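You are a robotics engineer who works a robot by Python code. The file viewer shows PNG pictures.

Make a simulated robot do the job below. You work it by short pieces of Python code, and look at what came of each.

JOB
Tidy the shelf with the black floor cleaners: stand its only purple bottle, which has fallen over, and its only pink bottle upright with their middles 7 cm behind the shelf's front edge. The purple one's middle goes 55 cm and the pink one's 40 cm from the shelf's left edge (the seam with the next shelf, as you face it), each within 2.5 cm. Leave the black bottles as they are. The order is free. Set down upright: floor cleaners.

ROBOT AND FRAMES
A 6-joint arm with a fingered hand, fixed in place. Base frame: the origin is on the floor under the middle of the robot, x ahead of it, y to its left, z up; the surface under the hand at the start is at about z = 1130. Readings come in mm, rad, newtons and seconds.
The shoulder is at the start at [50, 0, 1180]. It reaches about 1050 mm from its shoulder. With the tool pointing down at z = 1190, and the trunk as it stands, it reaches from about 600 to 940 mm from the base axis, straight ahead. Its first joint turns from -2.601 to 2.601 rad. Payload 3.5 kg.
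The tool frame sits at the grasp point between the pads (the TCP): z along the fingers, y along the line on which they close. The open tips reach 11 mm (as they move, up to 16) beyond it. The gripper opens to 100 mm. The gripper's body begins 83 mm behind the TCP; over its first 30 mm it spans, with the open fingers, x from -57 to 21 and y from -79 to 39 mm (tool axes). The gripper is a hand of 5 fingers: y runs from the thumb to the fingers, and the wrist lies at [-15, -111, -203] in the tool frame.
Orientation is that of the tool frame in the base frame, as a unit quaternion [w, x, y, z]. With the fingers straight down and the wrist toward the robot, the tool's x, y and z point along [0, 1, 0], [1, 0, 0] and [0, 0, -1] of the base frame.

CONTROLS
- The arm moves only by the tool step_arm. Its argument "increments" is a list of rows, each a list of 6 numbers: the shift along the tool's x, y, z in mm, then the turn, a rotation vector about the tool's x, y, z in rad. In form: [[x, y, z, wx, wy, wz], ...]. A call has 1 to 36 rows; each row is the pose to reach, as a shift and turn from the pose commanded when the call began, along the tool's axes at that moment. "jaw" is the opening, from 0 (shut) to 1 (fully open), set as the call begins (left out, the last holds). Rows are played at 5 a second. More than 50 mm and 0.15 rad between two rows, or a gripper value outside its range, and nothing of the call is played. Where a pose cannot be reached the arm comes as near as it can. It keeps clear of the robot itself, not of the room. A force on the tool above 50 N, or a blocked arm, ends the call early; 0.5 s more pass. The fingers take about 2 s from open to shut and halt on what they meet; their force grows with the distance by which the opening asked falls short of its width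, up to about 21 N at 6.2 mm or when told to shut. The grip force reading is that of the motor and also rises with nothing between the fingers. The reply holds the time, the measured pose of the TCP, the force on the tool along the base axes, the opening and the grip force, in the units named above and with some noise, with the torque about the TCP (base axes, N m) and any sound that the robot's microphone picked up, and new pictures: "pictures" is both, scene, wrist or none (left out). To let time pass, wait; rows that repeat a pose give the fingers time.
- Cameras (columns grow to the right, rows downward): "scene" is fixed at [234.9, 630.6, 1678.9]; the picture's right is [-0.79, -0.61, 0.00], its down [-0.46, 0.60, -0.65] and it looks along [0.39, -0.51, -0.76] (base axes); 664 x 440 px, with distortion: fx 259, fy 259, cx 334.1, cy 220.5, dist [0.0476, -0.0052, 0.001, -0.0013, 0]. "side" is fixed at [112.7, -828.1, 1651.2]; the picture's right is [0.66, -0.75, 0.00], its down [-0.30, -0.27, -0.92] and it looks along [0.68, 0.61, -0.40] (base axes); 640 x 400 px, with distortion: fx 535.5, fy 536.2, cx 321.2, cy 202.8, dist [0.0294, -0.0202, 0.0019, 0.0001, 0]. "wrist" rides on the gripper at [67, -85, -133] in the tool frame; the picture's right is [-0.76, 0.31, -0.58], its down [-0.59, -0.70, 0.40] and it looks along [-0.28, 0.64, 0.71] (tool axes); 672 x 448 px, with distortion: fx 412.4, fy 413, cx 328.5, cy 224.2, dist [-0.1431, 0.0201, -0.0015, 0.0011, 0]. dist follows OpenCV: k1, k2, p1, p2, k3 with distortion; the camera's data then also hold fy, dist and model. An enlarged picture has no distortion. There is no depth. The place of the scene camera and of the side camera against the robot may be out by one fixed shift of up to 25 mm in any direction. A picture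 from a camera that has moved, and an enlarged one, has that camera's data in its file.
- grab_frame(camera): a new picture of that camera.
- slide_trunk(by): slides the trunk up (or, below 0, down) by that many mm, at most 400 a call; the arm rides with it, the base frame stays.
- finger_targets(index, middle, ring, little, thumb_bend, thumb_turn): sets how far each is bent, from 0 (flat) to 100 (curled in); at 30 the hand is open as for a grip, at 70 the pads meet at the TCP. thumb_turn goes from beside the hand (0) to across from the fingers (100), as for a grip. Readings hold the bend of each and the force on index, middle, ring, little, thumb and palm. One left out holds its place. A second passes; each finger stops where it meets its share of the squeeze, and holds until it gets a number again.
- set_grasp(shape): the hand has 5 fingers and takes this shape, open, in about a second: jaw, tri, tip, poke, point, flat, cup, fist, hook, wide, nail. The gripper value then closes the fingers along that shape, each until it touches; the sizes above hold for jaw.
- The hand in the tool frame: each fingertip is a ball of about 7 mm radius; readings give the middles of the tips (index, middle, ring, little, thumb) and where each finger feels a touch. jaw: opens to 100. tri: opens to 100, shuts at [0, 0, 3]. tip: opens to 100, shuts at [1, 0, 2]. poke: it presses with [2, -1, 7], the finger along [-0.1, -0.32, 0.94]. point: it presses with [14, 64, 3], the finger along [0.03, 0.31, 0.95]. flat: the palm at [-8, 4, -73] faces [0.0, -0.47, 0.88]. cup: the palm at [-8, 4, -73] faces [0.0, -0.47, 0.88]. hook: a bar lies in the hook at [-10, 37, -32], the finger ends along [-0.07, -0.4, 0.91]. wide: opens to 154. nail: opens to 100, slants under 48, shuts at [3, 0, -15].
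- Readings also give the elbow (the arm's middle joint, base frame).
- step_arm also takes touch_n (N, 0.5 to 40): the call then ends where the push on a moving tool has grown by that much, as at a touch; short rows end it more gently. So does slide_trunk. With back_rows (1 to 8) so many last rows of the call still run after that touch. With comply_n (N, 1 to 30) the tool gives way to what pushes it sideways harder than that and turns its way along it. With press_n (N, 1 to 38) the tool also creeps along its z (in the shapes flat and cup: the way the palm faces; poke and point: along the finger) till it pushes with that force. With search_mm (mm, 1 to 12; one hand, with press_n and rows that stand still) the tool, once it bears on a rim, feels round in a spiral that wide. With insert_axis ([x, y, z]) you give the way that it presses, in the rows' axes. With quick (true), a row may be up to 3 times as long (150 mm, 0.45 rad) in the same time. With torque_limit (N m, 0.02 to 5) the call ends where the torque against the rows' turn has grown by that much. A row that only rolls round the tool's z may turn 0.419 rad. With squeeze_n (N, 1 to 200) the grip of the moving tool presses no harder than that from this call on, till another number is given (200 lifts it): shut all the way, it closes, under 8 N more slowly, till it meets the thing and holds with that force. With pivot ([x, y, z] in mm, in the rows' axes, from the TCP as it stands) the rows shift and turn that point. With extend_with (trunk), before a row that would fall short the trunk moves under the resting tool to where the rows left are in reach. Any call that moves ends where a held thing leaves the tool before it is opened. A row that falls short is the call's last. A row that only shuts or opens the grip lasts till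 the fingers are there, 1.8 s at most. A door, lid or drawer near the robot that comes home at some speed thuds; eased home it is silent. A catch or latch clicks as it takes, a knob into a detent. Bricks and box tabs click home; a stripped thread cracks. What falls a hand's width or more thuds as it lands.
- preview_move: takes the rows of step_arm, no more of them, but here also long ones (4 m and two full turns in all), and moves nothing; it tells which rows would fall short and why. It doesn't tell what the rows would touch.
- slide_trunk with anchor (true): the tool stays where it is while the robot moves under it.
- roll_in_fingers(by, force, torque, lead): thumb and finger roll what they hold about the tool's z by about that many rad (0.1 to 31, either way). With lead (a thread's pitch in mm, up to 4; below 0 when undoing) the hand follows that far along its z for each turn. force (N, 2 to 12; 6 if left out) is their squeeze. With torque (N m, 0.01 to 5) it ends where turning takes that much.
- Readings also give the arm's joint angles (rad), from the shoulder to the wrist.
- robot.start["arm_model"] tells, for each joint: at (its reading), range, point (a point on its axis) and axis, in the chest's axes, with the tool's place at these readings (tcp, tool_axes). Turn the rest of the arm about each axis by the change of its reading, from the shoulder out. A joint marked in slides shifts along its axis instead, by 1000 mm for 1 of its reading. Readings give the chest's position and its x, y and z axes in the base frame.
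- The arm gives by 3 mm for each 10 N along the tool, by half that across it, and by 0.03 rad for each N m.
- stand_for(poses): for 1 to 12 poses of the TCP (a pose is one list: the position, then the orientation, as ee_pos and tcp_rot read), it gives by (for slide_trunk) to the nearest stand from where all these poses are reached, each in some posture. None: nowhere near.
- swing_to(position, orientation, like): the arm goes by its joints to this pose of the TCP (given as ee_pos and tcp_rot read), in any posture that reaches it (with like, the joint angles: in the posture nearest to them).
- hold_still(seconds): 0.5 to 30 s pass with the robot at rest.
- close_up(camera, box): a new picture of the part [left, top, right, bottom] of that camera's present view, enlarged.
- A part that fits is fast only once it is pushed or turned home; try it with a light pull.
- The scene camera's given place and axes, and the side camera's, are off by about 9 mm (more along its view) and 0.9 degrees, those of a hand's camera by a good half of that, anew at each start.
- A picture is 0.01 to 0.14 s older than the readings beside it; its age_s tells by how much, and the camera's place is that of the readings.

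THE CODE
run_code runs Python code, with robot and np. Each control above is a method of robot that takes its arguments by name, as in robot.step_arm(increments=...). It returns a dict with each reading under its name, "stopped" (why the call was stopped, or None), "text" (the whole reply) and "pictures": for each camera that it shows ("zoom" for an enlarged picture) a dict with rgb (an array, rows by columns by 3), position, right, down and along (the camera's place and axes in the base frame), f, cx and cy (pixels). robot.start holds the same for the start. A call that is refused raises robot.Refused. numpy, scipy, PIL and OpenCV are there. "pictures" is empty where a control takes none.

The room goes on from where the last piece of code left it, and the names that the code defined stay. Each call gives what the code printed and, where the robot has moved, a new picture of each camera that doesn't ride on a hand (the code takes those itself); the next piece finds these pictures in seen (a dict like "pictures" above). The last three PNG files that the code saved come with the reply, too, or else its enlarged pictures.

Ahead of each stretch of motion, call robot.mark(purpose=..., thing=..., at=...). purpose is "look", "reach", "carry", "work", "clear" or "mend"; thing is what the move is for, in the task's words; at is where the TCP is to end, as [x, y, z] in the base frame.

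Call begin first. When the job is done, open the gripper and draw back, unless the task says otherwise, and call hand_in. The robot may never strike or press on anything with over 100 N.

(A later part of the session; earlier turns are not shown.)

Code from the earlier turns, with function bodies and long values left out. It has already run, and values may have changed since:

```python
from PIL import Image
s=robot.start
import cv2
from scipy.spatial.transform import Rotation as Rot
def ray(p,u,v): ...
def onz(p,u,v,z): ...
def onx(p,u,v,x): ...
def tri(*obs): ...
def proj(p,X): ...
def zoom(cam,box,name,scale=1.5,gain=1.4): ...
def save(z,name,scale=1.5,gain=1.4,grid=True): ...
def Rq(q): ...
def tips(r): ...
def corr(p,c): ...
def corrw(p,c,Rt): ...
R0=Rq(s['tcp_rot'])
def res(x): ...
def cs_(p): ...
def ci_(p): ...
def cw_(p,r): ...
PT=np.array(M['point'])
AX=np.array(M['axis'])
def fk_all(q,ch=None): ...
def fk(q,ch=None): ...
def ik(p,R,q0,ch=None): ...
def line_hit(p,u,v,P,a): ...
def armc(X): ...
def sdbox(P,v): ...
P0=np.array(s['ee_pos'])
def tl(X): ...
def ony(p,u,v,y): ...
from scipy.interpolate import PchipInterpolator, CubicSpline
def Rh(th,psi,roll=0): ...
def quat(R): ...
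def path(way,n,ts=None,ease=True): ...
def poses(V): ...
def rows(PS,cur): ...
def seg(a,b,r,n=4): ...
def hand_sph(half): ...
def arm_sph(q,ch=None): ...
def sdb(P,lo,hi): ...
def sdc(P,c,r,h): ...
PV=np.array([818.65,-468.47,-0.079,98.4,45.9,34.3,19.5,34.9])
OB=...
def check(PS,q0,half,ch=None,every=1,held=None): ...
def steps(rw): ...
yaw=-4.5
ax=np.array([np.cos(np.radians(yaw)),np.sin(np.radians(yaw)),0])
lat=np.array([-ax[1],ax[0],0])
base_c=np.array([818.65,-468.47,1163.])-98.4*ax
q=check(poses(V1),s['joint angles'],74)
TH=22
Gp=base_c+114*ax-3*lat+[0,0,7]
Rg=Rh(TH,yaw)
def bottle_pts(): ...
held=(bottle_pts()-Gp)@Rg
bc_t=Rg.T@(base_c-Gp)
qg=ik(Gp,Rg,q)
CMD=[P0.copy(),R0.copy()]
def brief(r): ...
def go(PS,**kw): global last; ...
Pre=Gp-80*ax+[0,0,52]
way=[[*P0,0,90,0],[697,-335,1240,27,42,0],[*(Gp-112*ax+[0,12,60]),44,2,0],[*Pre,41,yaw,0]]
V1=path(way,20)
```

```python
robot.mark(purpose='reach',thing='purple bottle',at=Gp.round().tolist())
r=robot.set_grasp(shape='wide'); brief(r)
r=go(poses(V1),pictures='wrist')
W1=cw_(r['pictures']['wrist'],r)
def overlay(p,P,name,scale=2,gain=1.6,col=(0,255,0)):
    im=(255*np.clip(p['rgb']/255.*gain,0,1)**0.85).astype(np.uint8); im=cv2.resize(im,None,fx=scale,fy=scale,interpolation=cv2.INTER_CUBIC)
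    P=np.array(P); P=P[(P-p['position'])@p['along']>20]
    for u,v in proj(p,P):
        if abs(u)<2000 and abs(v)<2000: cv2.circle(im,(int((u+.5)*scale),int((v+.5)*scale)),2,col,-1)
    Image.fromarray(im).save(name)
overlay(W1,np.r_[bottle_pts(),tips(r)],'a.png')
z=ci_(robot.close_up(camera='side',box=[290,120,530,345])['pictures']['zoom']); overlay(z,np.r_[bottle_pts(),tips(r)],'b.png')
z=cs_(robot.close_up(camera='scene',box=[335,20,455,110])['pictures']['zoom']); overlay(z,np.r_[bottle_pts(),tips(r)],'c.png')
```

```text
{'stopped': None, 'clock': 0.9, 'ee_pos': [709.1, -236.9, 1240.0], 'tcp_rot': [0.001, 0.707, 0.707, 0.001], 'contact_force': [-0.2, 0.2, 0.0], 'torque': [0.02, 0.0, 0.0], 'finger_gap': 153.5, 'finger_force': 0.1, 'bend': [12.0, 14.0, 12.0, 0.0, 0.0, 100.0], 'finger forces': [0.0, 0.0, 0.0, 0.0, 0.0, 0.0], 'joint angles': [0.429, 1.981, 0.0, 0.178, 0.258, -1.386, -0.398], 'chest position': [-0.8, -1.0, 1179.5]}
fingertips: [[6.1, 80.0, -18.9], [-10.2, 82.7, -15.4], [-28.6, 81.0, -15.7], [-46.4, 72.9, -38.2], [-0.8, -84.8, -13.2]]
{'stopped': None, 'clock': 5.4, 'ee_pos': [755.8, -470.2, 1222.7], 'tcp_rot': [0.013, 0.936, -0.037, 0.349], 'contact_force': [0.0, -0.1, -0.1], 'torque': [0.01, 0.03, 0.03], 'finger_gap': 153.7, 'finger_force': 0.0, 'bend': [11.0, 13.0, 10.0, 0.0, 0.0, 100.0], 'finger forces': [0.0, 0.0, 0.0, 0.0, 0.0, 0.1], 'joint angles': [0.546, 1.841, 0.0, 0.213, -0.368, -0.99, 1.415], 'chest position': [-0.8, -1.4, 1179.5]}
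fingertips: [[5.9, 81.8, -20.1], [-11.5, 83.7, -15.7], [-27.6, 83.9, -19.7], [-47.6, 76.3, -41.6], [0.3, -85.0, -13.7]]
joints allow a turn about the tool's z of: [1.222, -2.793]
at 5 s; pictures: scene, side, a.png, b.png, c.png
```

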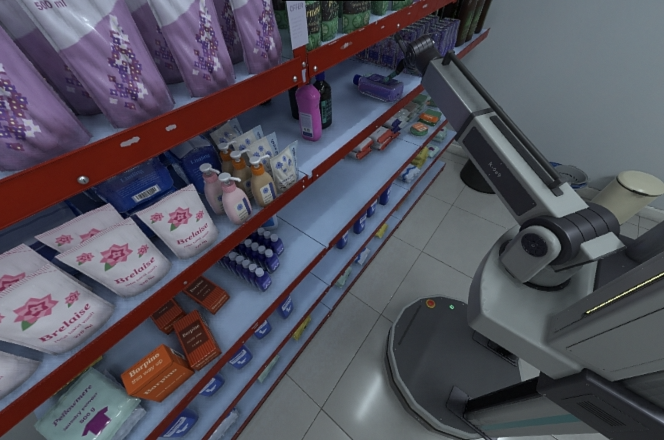

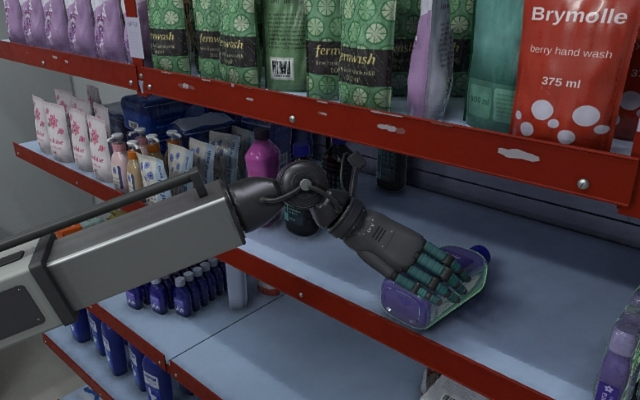

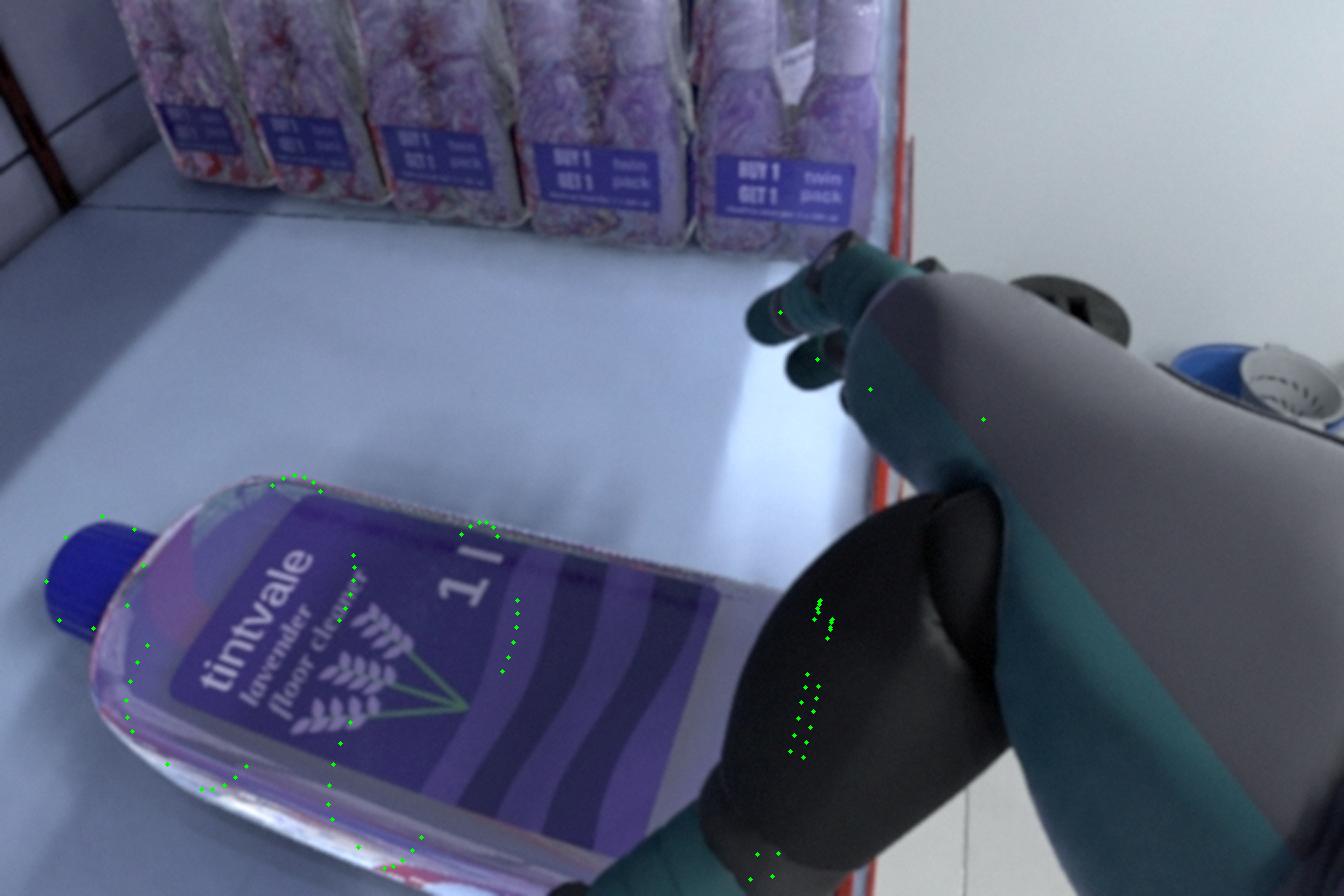

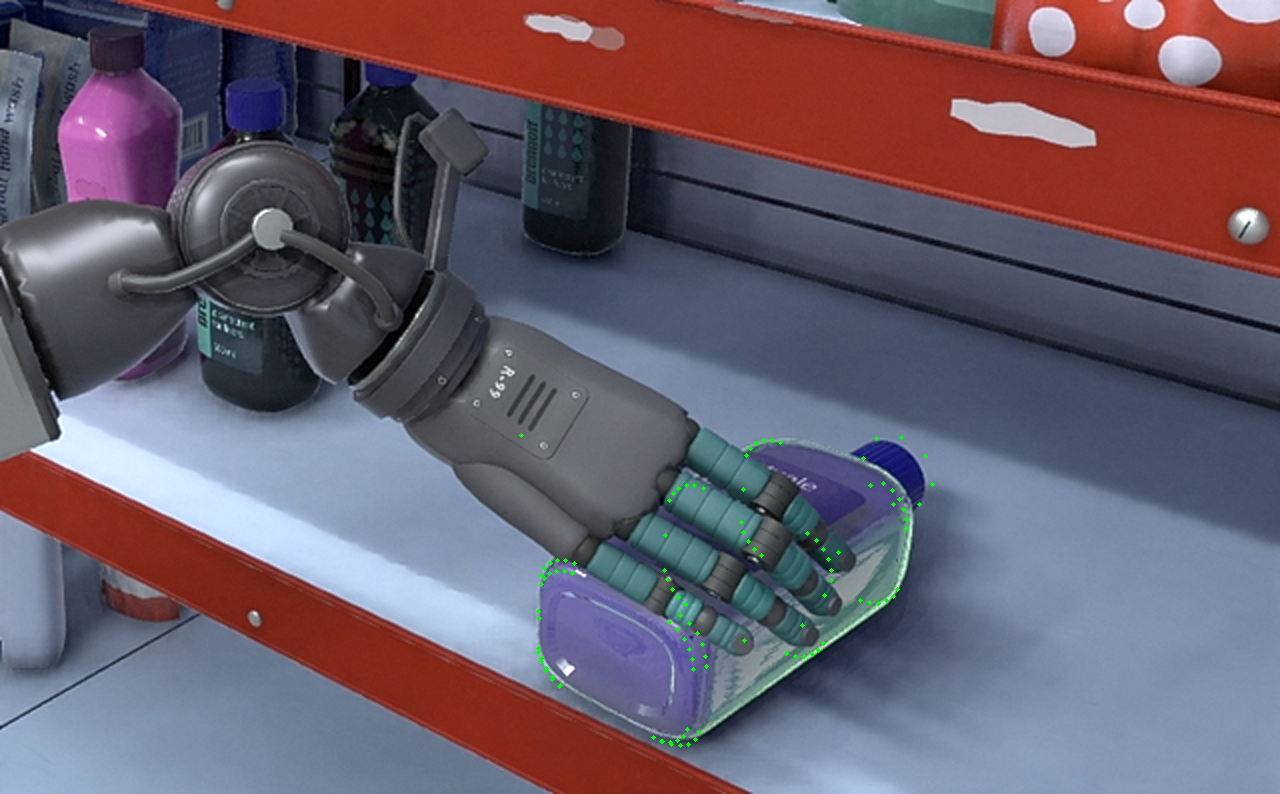

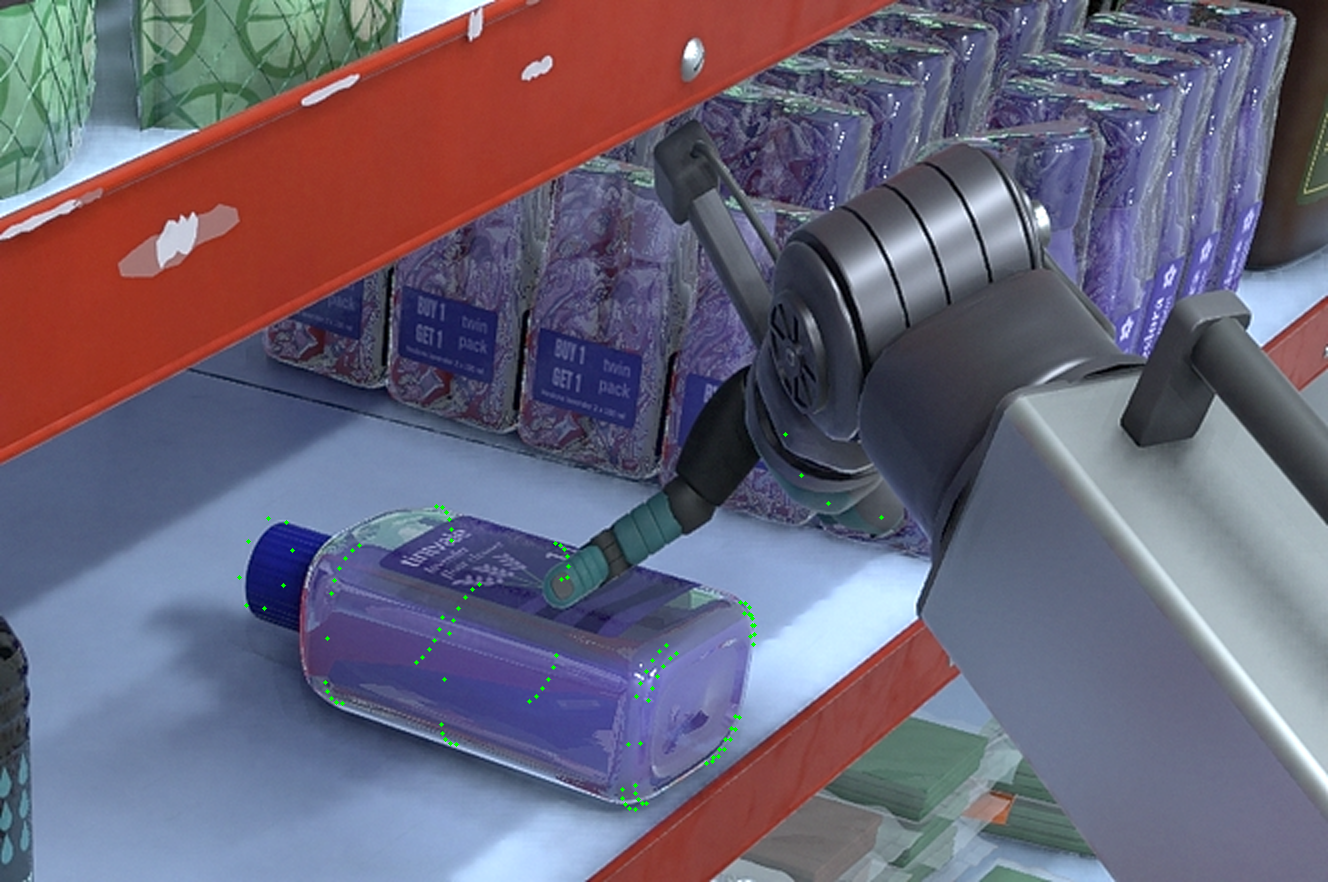

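```python
print(fk(last['joint angles'],last['chest position'])[0],CMD[0])
CMD[0]=CMD[0]+[0.5,-2.5,0]
way=[[*CMD[0],41,yaw,0],[*(Gp-36*ax+[0,0,26]),32,yaw,0],[*Gp,TH,yaw,0]]
V=path(way,10); check(poses(V),last['joint angles'],76,every=2); print(steps(rows(poses(V),CMD)))
r=go(poses(V),jaw=0.9,pictures='wrist')
W2=cw_(r['pictures']['wrist'],r)
overlay(W2,np.r_[bottle_pts(),tips(r)],'a.png')
z=ci_(robot.close_up(camera='side',box=[290,120,530,345])['pictures']['zoom']); overlay(z,tips(r),'b.png')
z=cs_(robot.close_up(camera='scene',box=[335,20,455,110])['pictures']['zoom']); overlay(z,tips(r),'c.png')
```

```text
[ 755.5 -470.2 1220.9] [ 754.2 -466.4 1222. ]
0 [ 760. -469. 1219.] w [ 627. -347. 1365.] [0.54, 1.84, 0.22, -0.38, -1.0, 1.42] dq 0.01 {'upper': 26, 'purple': 29} 
2 [ 777. -469. 1209.] w [ 653. -348. 1363.] [0.52, 1.83, 0.24, -0.4, -1.04, 1.41] dq 0.02 {'upper': 26, 'purple': 18} 
4 [ 797. -470. 1196.] w [ 686. -349. 1360.] [0.5, 1.81, 0.27, -0.43, -1.1, 1.39] dq 0.03 {'board': 44, 'upper': 14, 'purple': 11} 
6 [ 816. -471. 1184.] w [ 719. -352. 1357.] [0.48, 1.8, 0.3, -0.46, -1.16, 1.37] dq 0.03 {'board': 33, 'upper': 16, 'purple': 6} 
8 [ 830. -472. 1173.] w [ 745. -354. 1354.] [0.47, 1.79, 0.32, -0.48, -1.21, 1.35] dq 0.02 {'board': 24, 'upper': 19, 'purple': 4} 
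9 [ 834. -473. 1170.] w [ 753. -355. 1353.] [0.47, 1.79, 0.33, -0.49, -1.23, 1.35] dq 0.02 {'board': 22, 'upper': 20, 'purple': 2} 
(np.float64(12.1), 0.042520809354682554)
{'stopped': None, 'clock': 8.0, 'ee_pos': [833.1, -471.1, 1169.2], 'tcp_rot': [0.006, 0.981, -0.04, 0.191], 'contact_force': [0.3, 0.5, 0.2], 'torque': [0.0, -0.01, 0.02], 'finger_gap': 138.6, 'finger_force': 0.0, 'bend': [17.0, 18.0, 17.0, 5.0, 0.0, 100.0], 'finger forces': [0.0, 0.1, 0.0, 0.0, 0.0, 0.0], 'joint angles': [0.464, 1.785, 0.0, 0.326, -0.49, -1.23, 1.349], 'chest position': [-0.5, -1.3, 1179.5]}
fingertips: [[5.7, 75.7, -12.8], [-10.9, 77.0, -9.2], [-28.4, 76.5, -12.9], [-44.5, 71.3, -36.7], [0.5, -78.1, -9.5]]
joints allow a turn about the tool's z of: [0.0, -1.92]
at 8 s; pictures: scene, side, a.png, b.png, c.png
```

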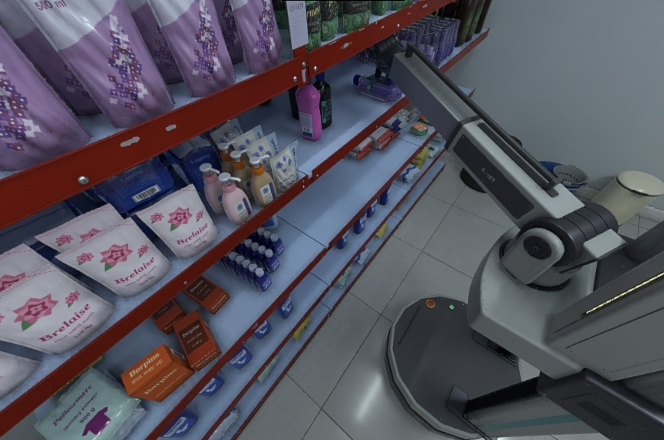

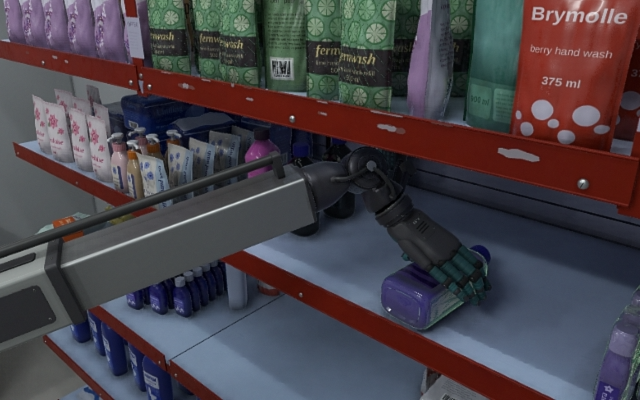

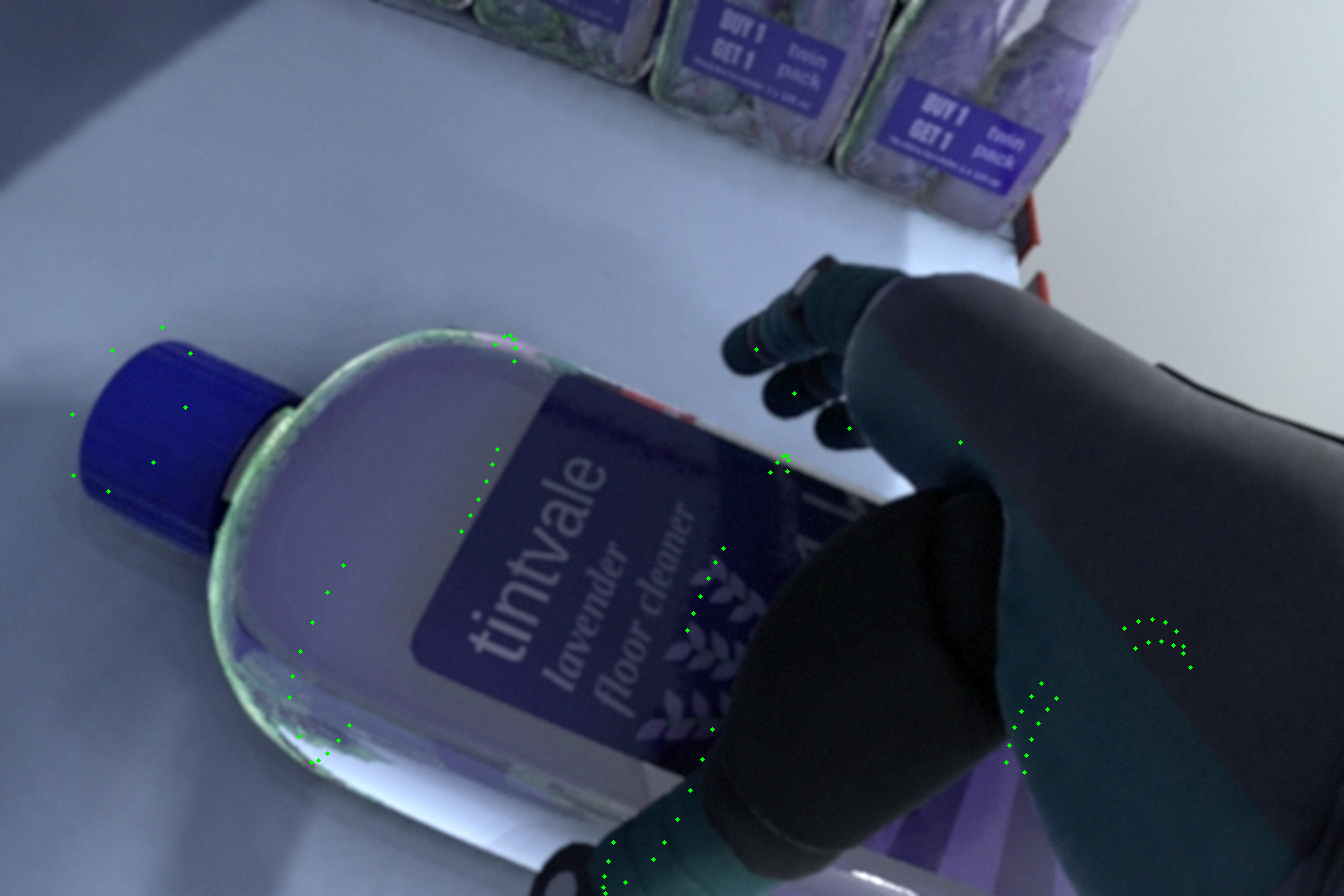

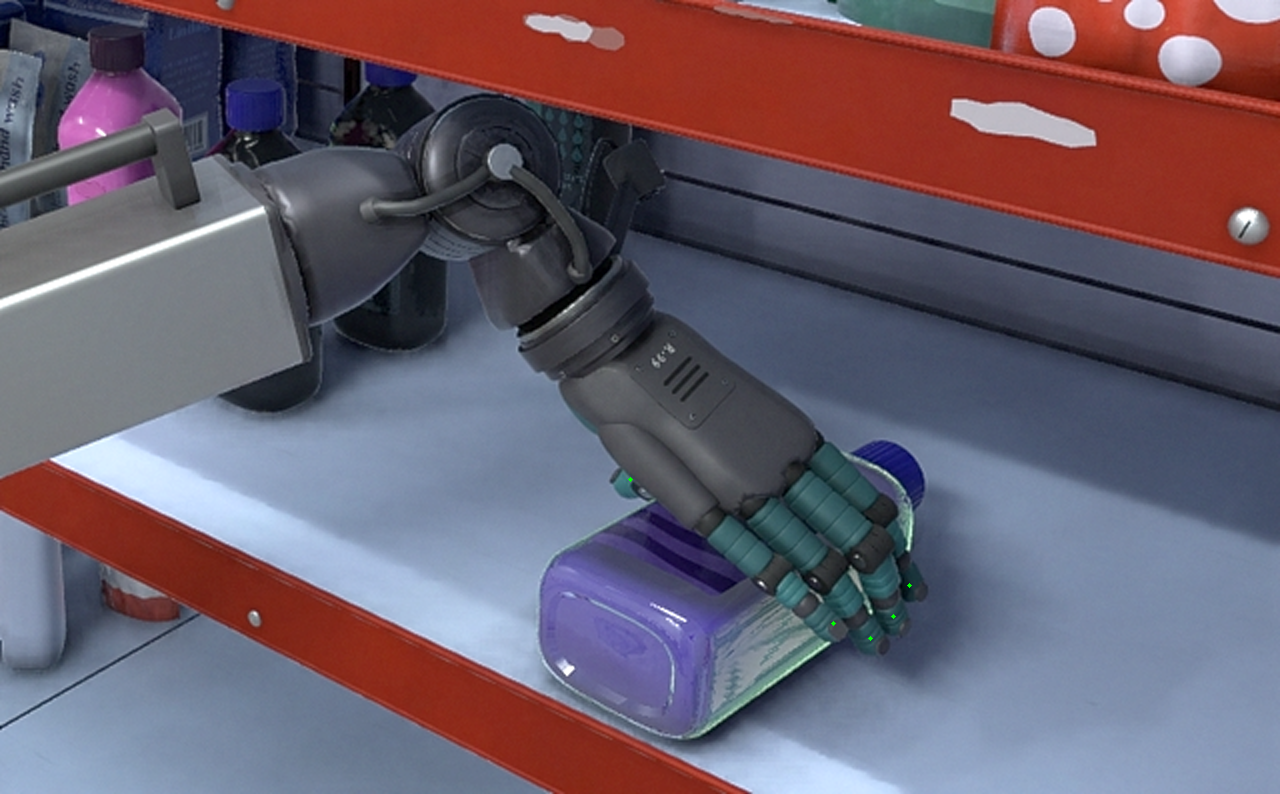

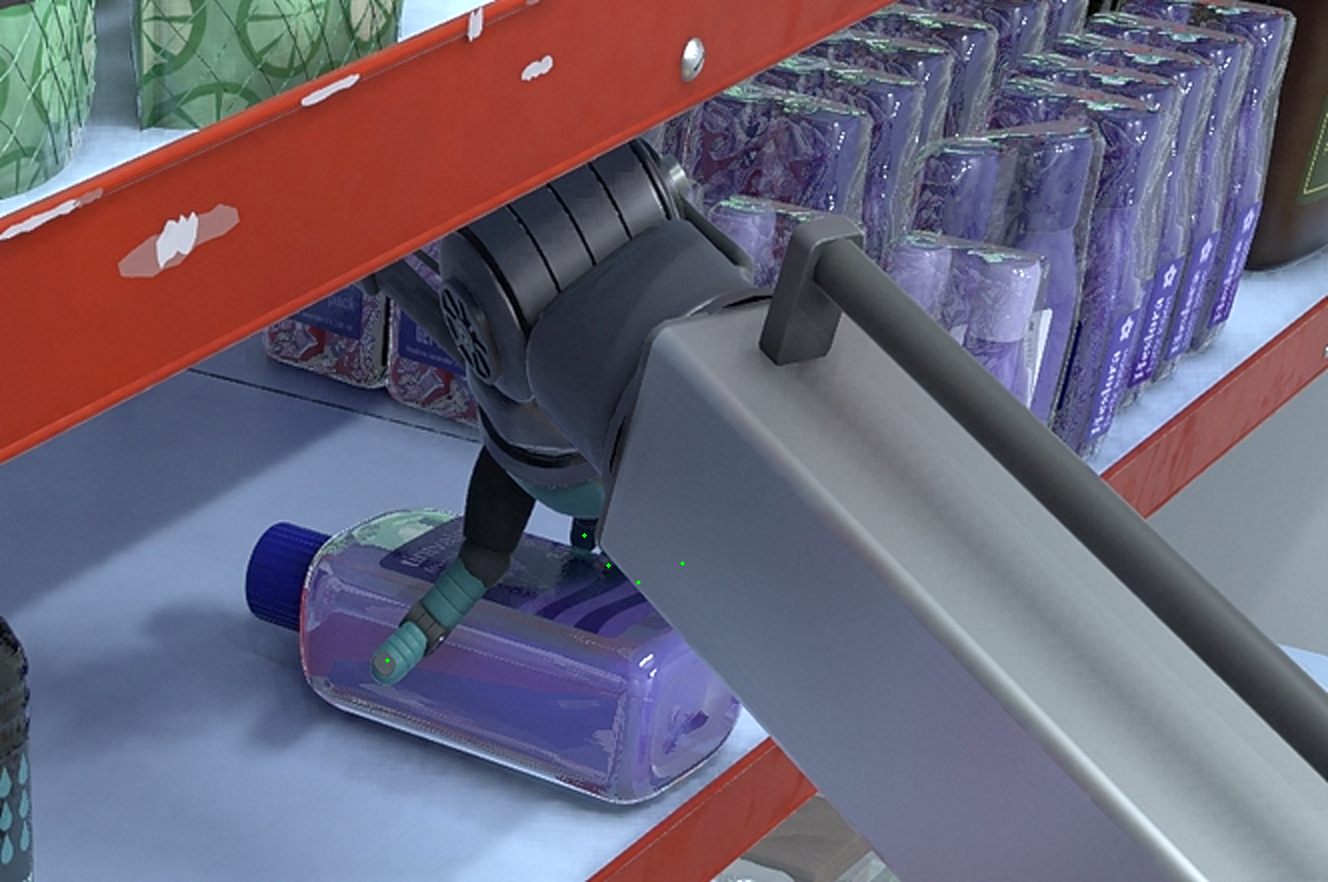

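```python
r=go([tuple(CMD)],jaw=0,pictures='wrist')
W3=cw_(r['pictures']['wrist'],r)
overlay(W3,np.r_[bottle_pts(),tips(r)],'a.png')
z=ci_(robot.close_up(camera='side',box=[350,200,520,345])['pictures']['zoom']); overlay(z,np.r_[bottle_pts(),tips(r)],'b.png')
z=cs_(robot.close_up(camera='scene',box=[345,50,425,110])['pictures']['zoom']); overlay(z,np.r_[bottle_pts(),tips(r)],'c.png')
print(tips(r))
```

```text
{'stopped': None, 'clock': 10.9, 'ee_pos': [833.3, -471.2, 1169.2], 'tcp_rot': [0.006, 0.981, -0.039, 0.191], 'contact_force': [-0.3, 0.4, -0.5], 'torque': [0.03, 0.01, 0.05], 'finger_gap': 92.1, 'finger_force': 6.8, 'bend': [34.0, 37.0, 31.0, 23.0, 34.0, 98.0], 'finger forces': [0.0, 0.4, 0.3, 0.4, 0.8, 0.0], 'joint angles': [0.464, 1.785, 0.0, 0.326, -0.49, -1.23, 1.347], 'chest position': [-0.5, -1.4, 1179.5]}
mean force: [0.02, -0.3, 0.15]
fingertips: [[5.0, 53.2, 0.7], [-10.4, 48.9, 4.4], [-26.5, 57.5, 0.3], [-43.3, 59.3, -25.4], [0.6, -54.7, 2.7]]
touch: [-, [-11.7, 41.7, 3.9], [-28.7, 43.1, -25.2], -, [0.2, -47.1, 4.1]]
joints allow a turn about the tool's z of: [0.0, -1.92]
[[ 834.  -524.6 1170.3]
 [ 821.5 -519.3 1161.1]
 [ 804.4 -526.6 1158.8]
 [ 779.1 -526.4 1176.3]
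 [ 839.2 -416.8 1167.1]]
at 11 s; pictures: scene, side, a.png, b.png, c.png
```

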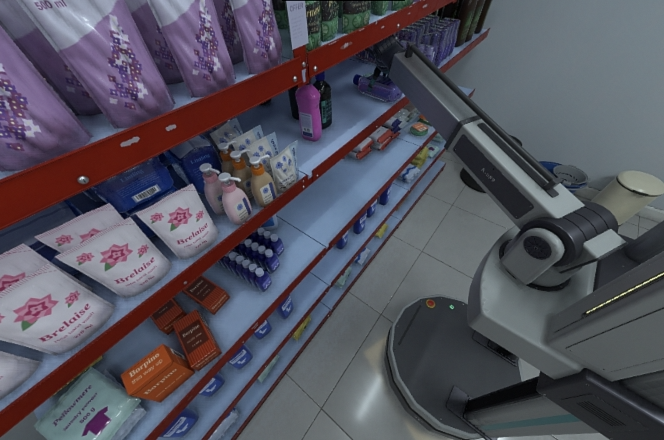

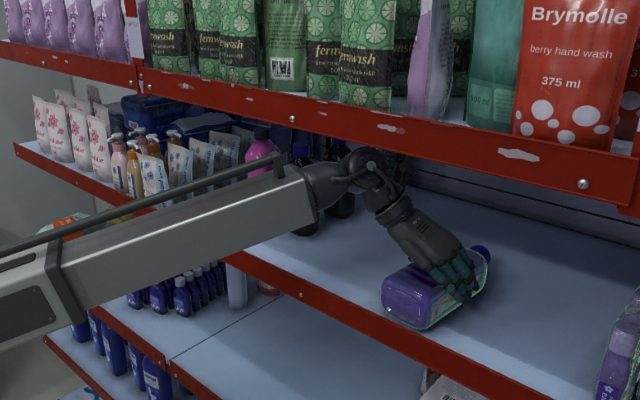

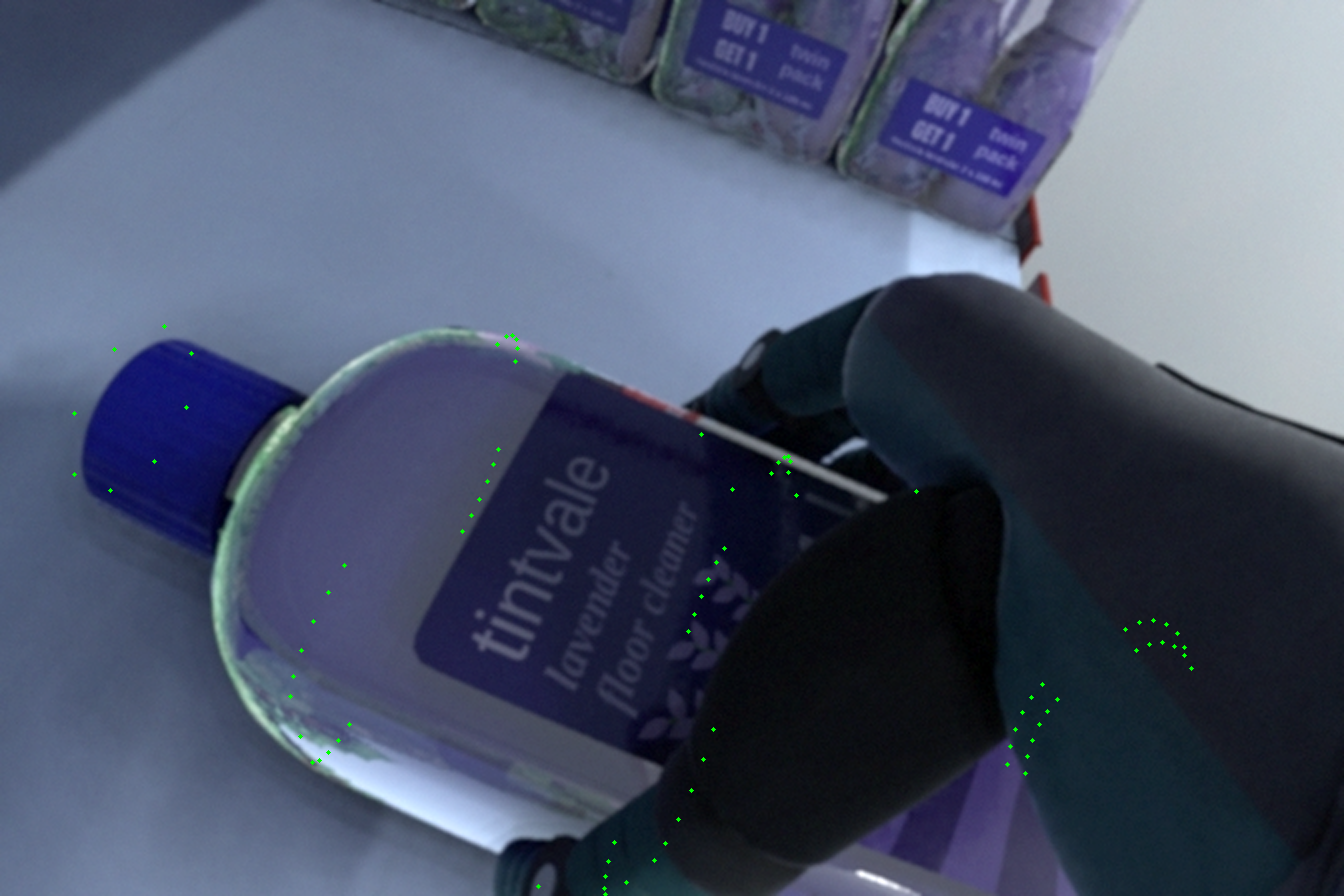

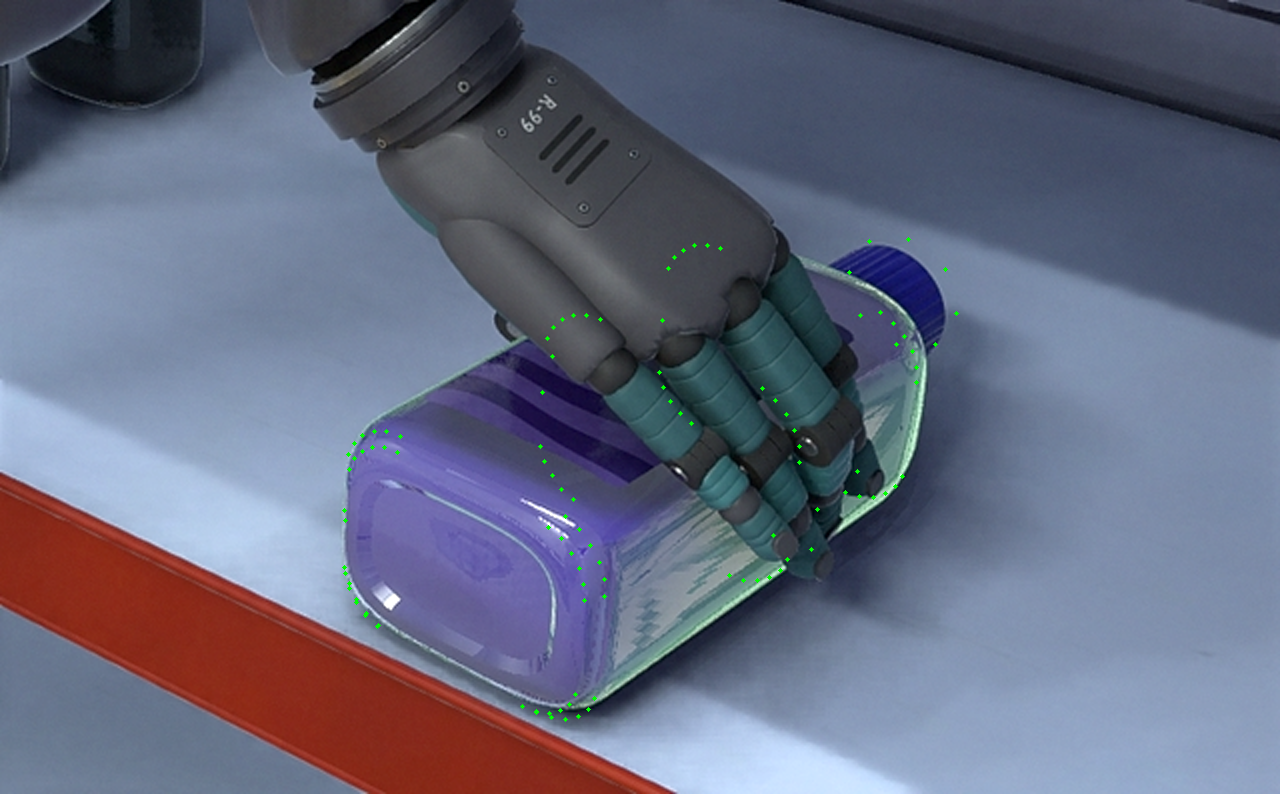

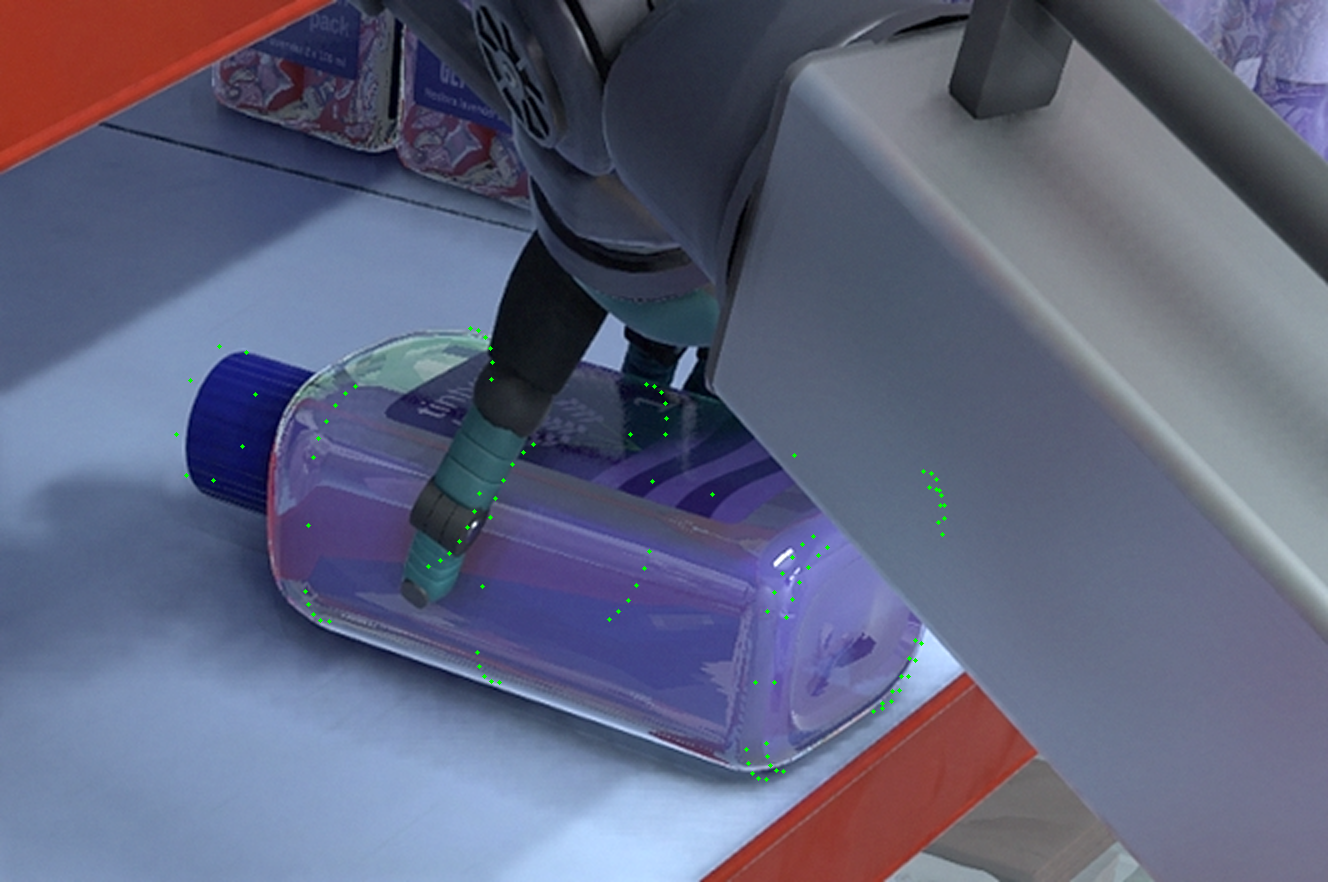

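```python
r=robot.hold_still(seconds=1.0); last=r; brief(r)
```

```text
{'stopped': None, 'clock': 11.9, 'ee_pos': [833.0, -470.9, 1169.7], 'tcp_rot': [0.006, 0.981, -0.035, 0.19], 'contact_force': [-0.5, -0.1, 1.1], 'torque': [0.05, 0.08, 0.25], 'finger_gap': 94.0, 'finger_force': 20.7, 'bend': [36.0, 37.0, 33.0, 28.0, 31.0, 98.0], 'finger forces': [7.6, 6.7, 2.9, 3.3, 21.0, 0.0], 'joint angles': [0.466, 1.787, 0.0, 0.326, -0.485, -1.23, 1.339], 'chest position': [-0.7, -1.2, 1179.5]}
mean force: [-0.25, 0.09, 1.11]
fingertips: [[6.1, 49.5, 1.3], [-10.8, 48.3, 4.1], [-28.4, 53.9, 0.4], [-43.5, 55.9, -21.7], [0.9, -51.3, 4.1]]
touch: [[5.5, 43.3, -10.3], [-10.8, 43.7, 3.6], [-28.6, 42.3, -24.9], [-46.6, 38.0, -43.1], [0.7, -46.1, 4.1]]
at 12 s; pictures: scene, side
```

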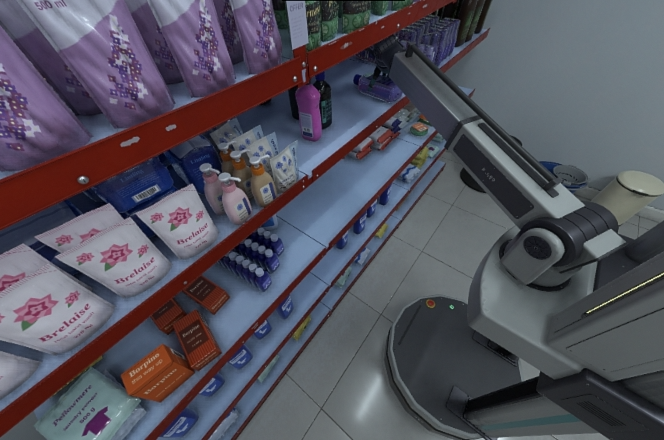

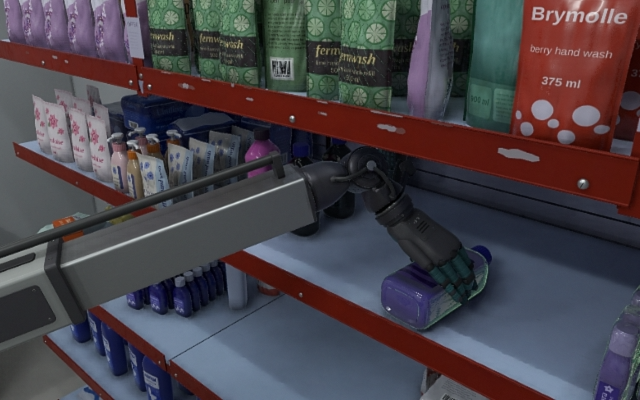

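```python
from scipy.optimize import brentq
def psi_for(p,th,q4):
    def f(psi):
        R=Rh(th,psi); w=p+R@np.array([-15,-111,-203.]); a=w-np.array([50,-1,1179.7]); a/=np.linalg.norm(a)
        sd=np.cross([0,0,1],a); sd/=np.linalg.norm(sd); up=np.cross(a,sd); h=R@np.array([0,.6013,.799])
        return h@(-sd*np.cos(q4)-up*np.sin(q4))
    return brentq(f,-40,40)
print(psi_for(Gp,TH,-0.49))
def carry(phis,end_xy=(765,-399),q4e=0.35):
    out=[]
    for ph in phis:
        u=ph/90; k=PchipInterpolator([0,.25,.6,1],[0,.12,.55,1])(u)
        xy=Gp[:2]+(np.array(end_xy)-Gp[:2])*np.array([PchipInterpolator([0,.2,.6,1],[0,.1,.55,1])(u),k])
        c=float(PchipInterpolator([0,2,20,45,90],[0,8,9,15,17])(ph))
        z=1129+c-(held@Rh(TH+ph,0).T)[:,2].min()
        p=np.r_[xy,z]; q4=float(PchipInterpolator([0,25,60,90],[-0.49,-0.4,-0.05,q4e])(ph))
        out.append([*p,TH+ph,psi_for(p,TH+ph,q4),0])
    return np.array(out)
ph=np.r_[0.7,2,4.5,8,12,16,20,24.5,29,34,39,44,49,54,59,64,69,73.5,78,82,85.5,88,90]
VC=carry(ph); print(VC[:,3:5].T)
check(poses(VC),last['joint angles'],54,held=held)
print(steps(rows(poses(VC),CMD)))
pv=robot.preview_move(increments=rows(poses(VC),CMD)); print(pv['text'])
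```

```text
-4.524198278422843
[[ 22.7  24.   26.5  30.   34.   38.   42.   46.5  51.   56.   61.   66.
   71.   76.   81.   86.   91.   95.5 100.  104.  107.5 110.  112. ]
 [ -4.8  -5.2  -5.6  -5.8  -5.7  -5.3  -4.7  -4.   -3.1  -1.7  -0.3   1.2
    2.5   3.5   4.4   5.    5.3   5.4   5.2   4.7   4.1   3.5   2.8]]
0 [ 834. -473. 1175.] w [ 751. -354. 1356.] [0.47, 1.79, 0.32, -0.49, -1.23, 1.35] dq 0.02 {'board': 26, 'upper': 17, 'purple': -5}  held low 4 lip 12 top 1202
1 [ 833. -472. 1182.] w [ 748. -353. 1361.] [0.47, 1.8, 0.32, -0.49, -1.22, 1.37] dq 0.01 {'board': 32, 'upper': 12, 'purple': -3}  held low 8 lip 12 top 1211
2 [ 833. -472. 1187.] w [ 740. -351. 1362.] [0.47, 1.8, 0.32, -0.48, -1.19, 1.4] dq 0.03 {'board': 36, 'upper': 11, 'purple': -2}  held low 8 lip 13 top 1218
3 [ 832. -471. 1193.] w [ 729. -348. 1362.] [0.47, 1.8, 0.3, -0.47, -1.14, 1.43] dq 0.05 {'board': 41, 'upper': 12, 'purple': 0}  held low 9 lip 14 top 1227
4 [ 830. -469. 1201.] w [ 716. -346. 1361.] [0.48, 1.81, 0.29, -0.46, -1.09, 1.46] dq 0.06 {'upper': 13, 'purple': 0}  held low 9 lip 16 top 1239
5 [ 828. -467. 1207.] w [ 702. -344. 1358.] [0.48, 1.81, 0.28, -0.44, -1.03, 1.48] dq 0.06 {'upper': 16, 'purple': 0}  held low 9 lip 18 top 1254
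6 [ 826. -465. 1214.] w [ 689. -342. 1355.] [0.49, 1.81, 0.27, -0.43, -0.96, 1.5] dq 0.06 {'upper': 19, 'purple': 1}  held low 9 lip 20 top 1268
7 [ 823. -463. 1222.] w [ 674. -341. 1351.] [0.5, 1.81, 0.25, -0.4, -0.89, 1.53] dq 0.07 {'upper': 25, 'purple': 3}  held low 10 lip 23 top 1284
8 [ 819. -459. 1229.] w [ 659. -339. 1345.] [0.51, 1.8, 0.24, -0.38, -0.82, 1.54] dq 0.07 {'upper': 29, 'purple': 6}  held low 11 lip 26 top 1300
9 [ 815. -454. 1237.] w [ 642. -338. 1338.] [0.52, 1.8, 0.22, -0.34, -0.73, 1.55] dq 0.09 {'upper': 29, 'purple': 9}  held low 12 lip 29 top 1317
10 [ 810. -449. 1244.] w [ 626. -337. 1330.] [0.53, 1.79, 0.2, -0.29, -0.65, 1.56] dq 0.09 {'upper': 30, 'purple': 12}  held low 14 lip 32 top 1332
11 [ 805. -443. 1251.] w [ 612. -336. 1320.] [0.54, 1.78, 0.19, -0.24, -0.56, 1.56] dq 0.09 {'upper': 34, 'purple': 13}  held low 15 lip 32 top 1345
12 [ 801. -437. 1255.] w [ 599. -335. 1307.] [0.55, 1.77, 0.18, -0.18, -0.47, 1.55] dq 0.09 {'upper': 40, 'purple': 15}  held low 15 lip 32 top 1357
13 [ 796. -432. 1259.] w [ 589. -333. 1294.] [0.55, 1.75, 0.16, -0.12, -0.38, 1.55] dq 0.09 {'purple': 16}  held low 16 lip 33 top 1367
14 [ 792. -427. 1262.] w [ 581. -332. 1279.] [0.56, 1.73, 0.15, -0.07, -0.28, 1.54] dq 0.09 {'purple': 16}  held low 16 lip 31 top 1375
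15 [ 787. -423. 1265.] w [ 575. -329. 1264.] [0.56, 1.71, 0.15, -0.01, -0.19, 1.54] dq 0.09 {'purple': 16}  held low 16 lip 29 top 1381
16 [ 783. -418. 1266.] w [ 571. -326. 1247.] [0.56, 1.68, 0.14, 0.05, -0.1, 1.54] dq 0.10 {'purple': 13}  held low 17 lip 27 top 1385
17 [ 779. -414. 1266.] w [ 569. -322. 1232.] [0.55, 1.66, 0.13, -0.04, -0.01, 1.67] dq 0.13 {'purple': 9}  held low 17 lip 25 top 1388
18 [ 775. -410. 1265.] w [ 569. -317. 1215.] [0.55, 1.63, 0.13, 0.19, 0.08, 1.48] dq 0.23 {'purple': 5}  held low 17 lip 25 top 1388
19 [ 772. -406. 1264.] w [ 570. -311. 1201.] [0.54, 1.6, 0.13, 0.24, 0.17, 1.47] dq 0.08 {'lip': 41, 'purple': 1}  held low 17 lip 27 top 1388
20 [ 769. -403. 1263.] w [ 572. -305. 1187.] [0.53, 1.58, 0.12, 0.29, 0.24, 1.46] dq 0.08 {'lip': 34, 'purple': -3}  held low 17 lip 28 top 1386
21 [ 767. -401. 1261.] w [ 575. -301. 1178.] [0.52, 1.57, 0.12, 0.32, 0.3, 1.45] dq 0.06 {'board': 44, 'lip': 29, 'purple': -6}  held low 17 lip 30 top 1385
22 [ 765. -399. 1260.] w [ 577. -297. 1170.] [0.51, 1.55, 0.12, 0.35, 0.34, 1.44] dq 0.05 {'board': 39, 'lip': 25, 'purple': -8}  held low 17 lip 31 top 1383
(np.float64(10.4), 0.0908847738193116)
every row is in reach
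fingertips at the last pose, as now bent (base frame): [[766.0, -447.0, 1266.0], [775.0, -445.0, 1251.0], [779.0, -451.0, 1234.0], [763.0, -454.0, 1212.0], [766.0, -346.0, 1262.0]]
at 12 s; pictures: scene, side
```

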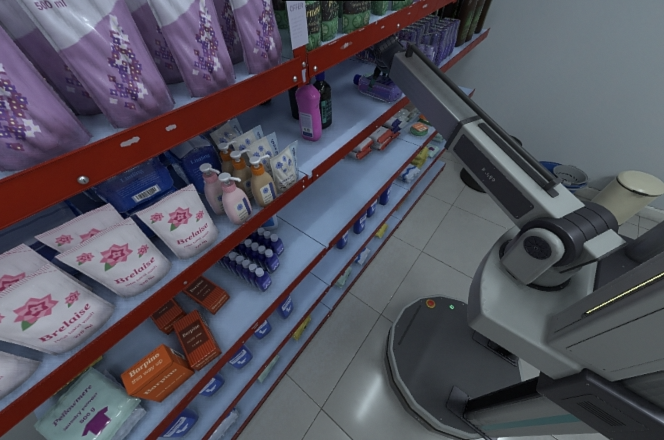

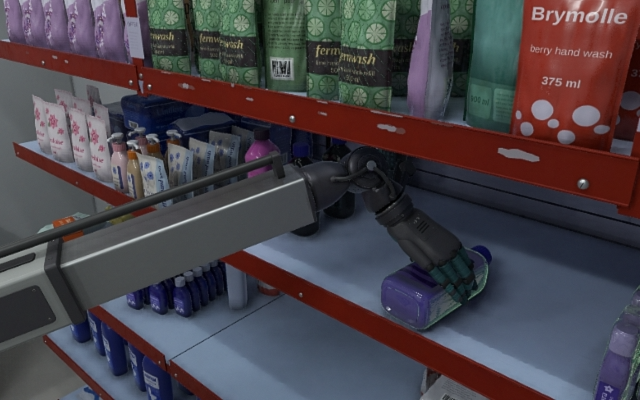

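```python
robot.mark(purpose='carry',thing='purple bottle',at=[765,-399,1243])
r=go(poses(VC[:8]),pictures='wrist')
def held_now(r): return np.array(r['ee_pos'])+held@Rq(r['tcp_rot']).T
def look(r,P,sb=[320,150,520,345],cb=[335,35,435,115]):
    global zw,zs,zc
    if 'wrist' not in r['pictures']: r=dict(r,pictures=robot.grab_frame(camera='wrist')['pictures'])
    zw=cw_(r['pictures']['wrist'],r); overlay(zw,P,'a.png')
    zs=ci_(robot.close_up(camera='side',box=sb)['pictures']['zoom']); overlay(zs,P,'b.png')
    zc=cs_(robot.close_up(camera='scene',box=cb)['pictures']['zoom']); overlay(zc,P,'c.png')
look(r,held_now(r))
```

```text
{'stopped': None, 'clock': 14.8, 'ee_pos': [822.3, -461.1, 1220.0], 'tcp_rot': [0.012, 0.919, -0.032, 0.393], 'contact_force': [0.1, 0.7, -9.0], 'torque': [-0.08, -0.03, 0.0], 'finger_gap': 91.0, 'finger_force': 20.9, 'bend': [38.0, 35.0, 34.0, 32.0, 38.0, 99.0], 'finger forces': [4.5, 10.3, 1.8, 0.1, 16.2, 0.1], 'joint angles': [0.499, 1.806, 0.0, 0.25, -0.401, -0.894, 1.524], 'chest position': [-0.3, -1.6, 1179.9]}
fingertips: [[5.2, 47.3, 1.6], [-10.8, 51.3, 4.1], [-28.2, 51.6, 1.1], [-42.9, 52.0, -20.0], [-1.4, -46.9, 4.1]]
touch: [[5.6, 43.8, 4.5], [-11.9, 46.1, 3.9], [-29.3, 45.9, -6.8], -, [-2.7, -42.0, 3.5]]
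joints allow a turn about the tool's z of: [0.873, -0.698]
at 15 s; pictures: scene, side, a.png, b.png, c.png
```

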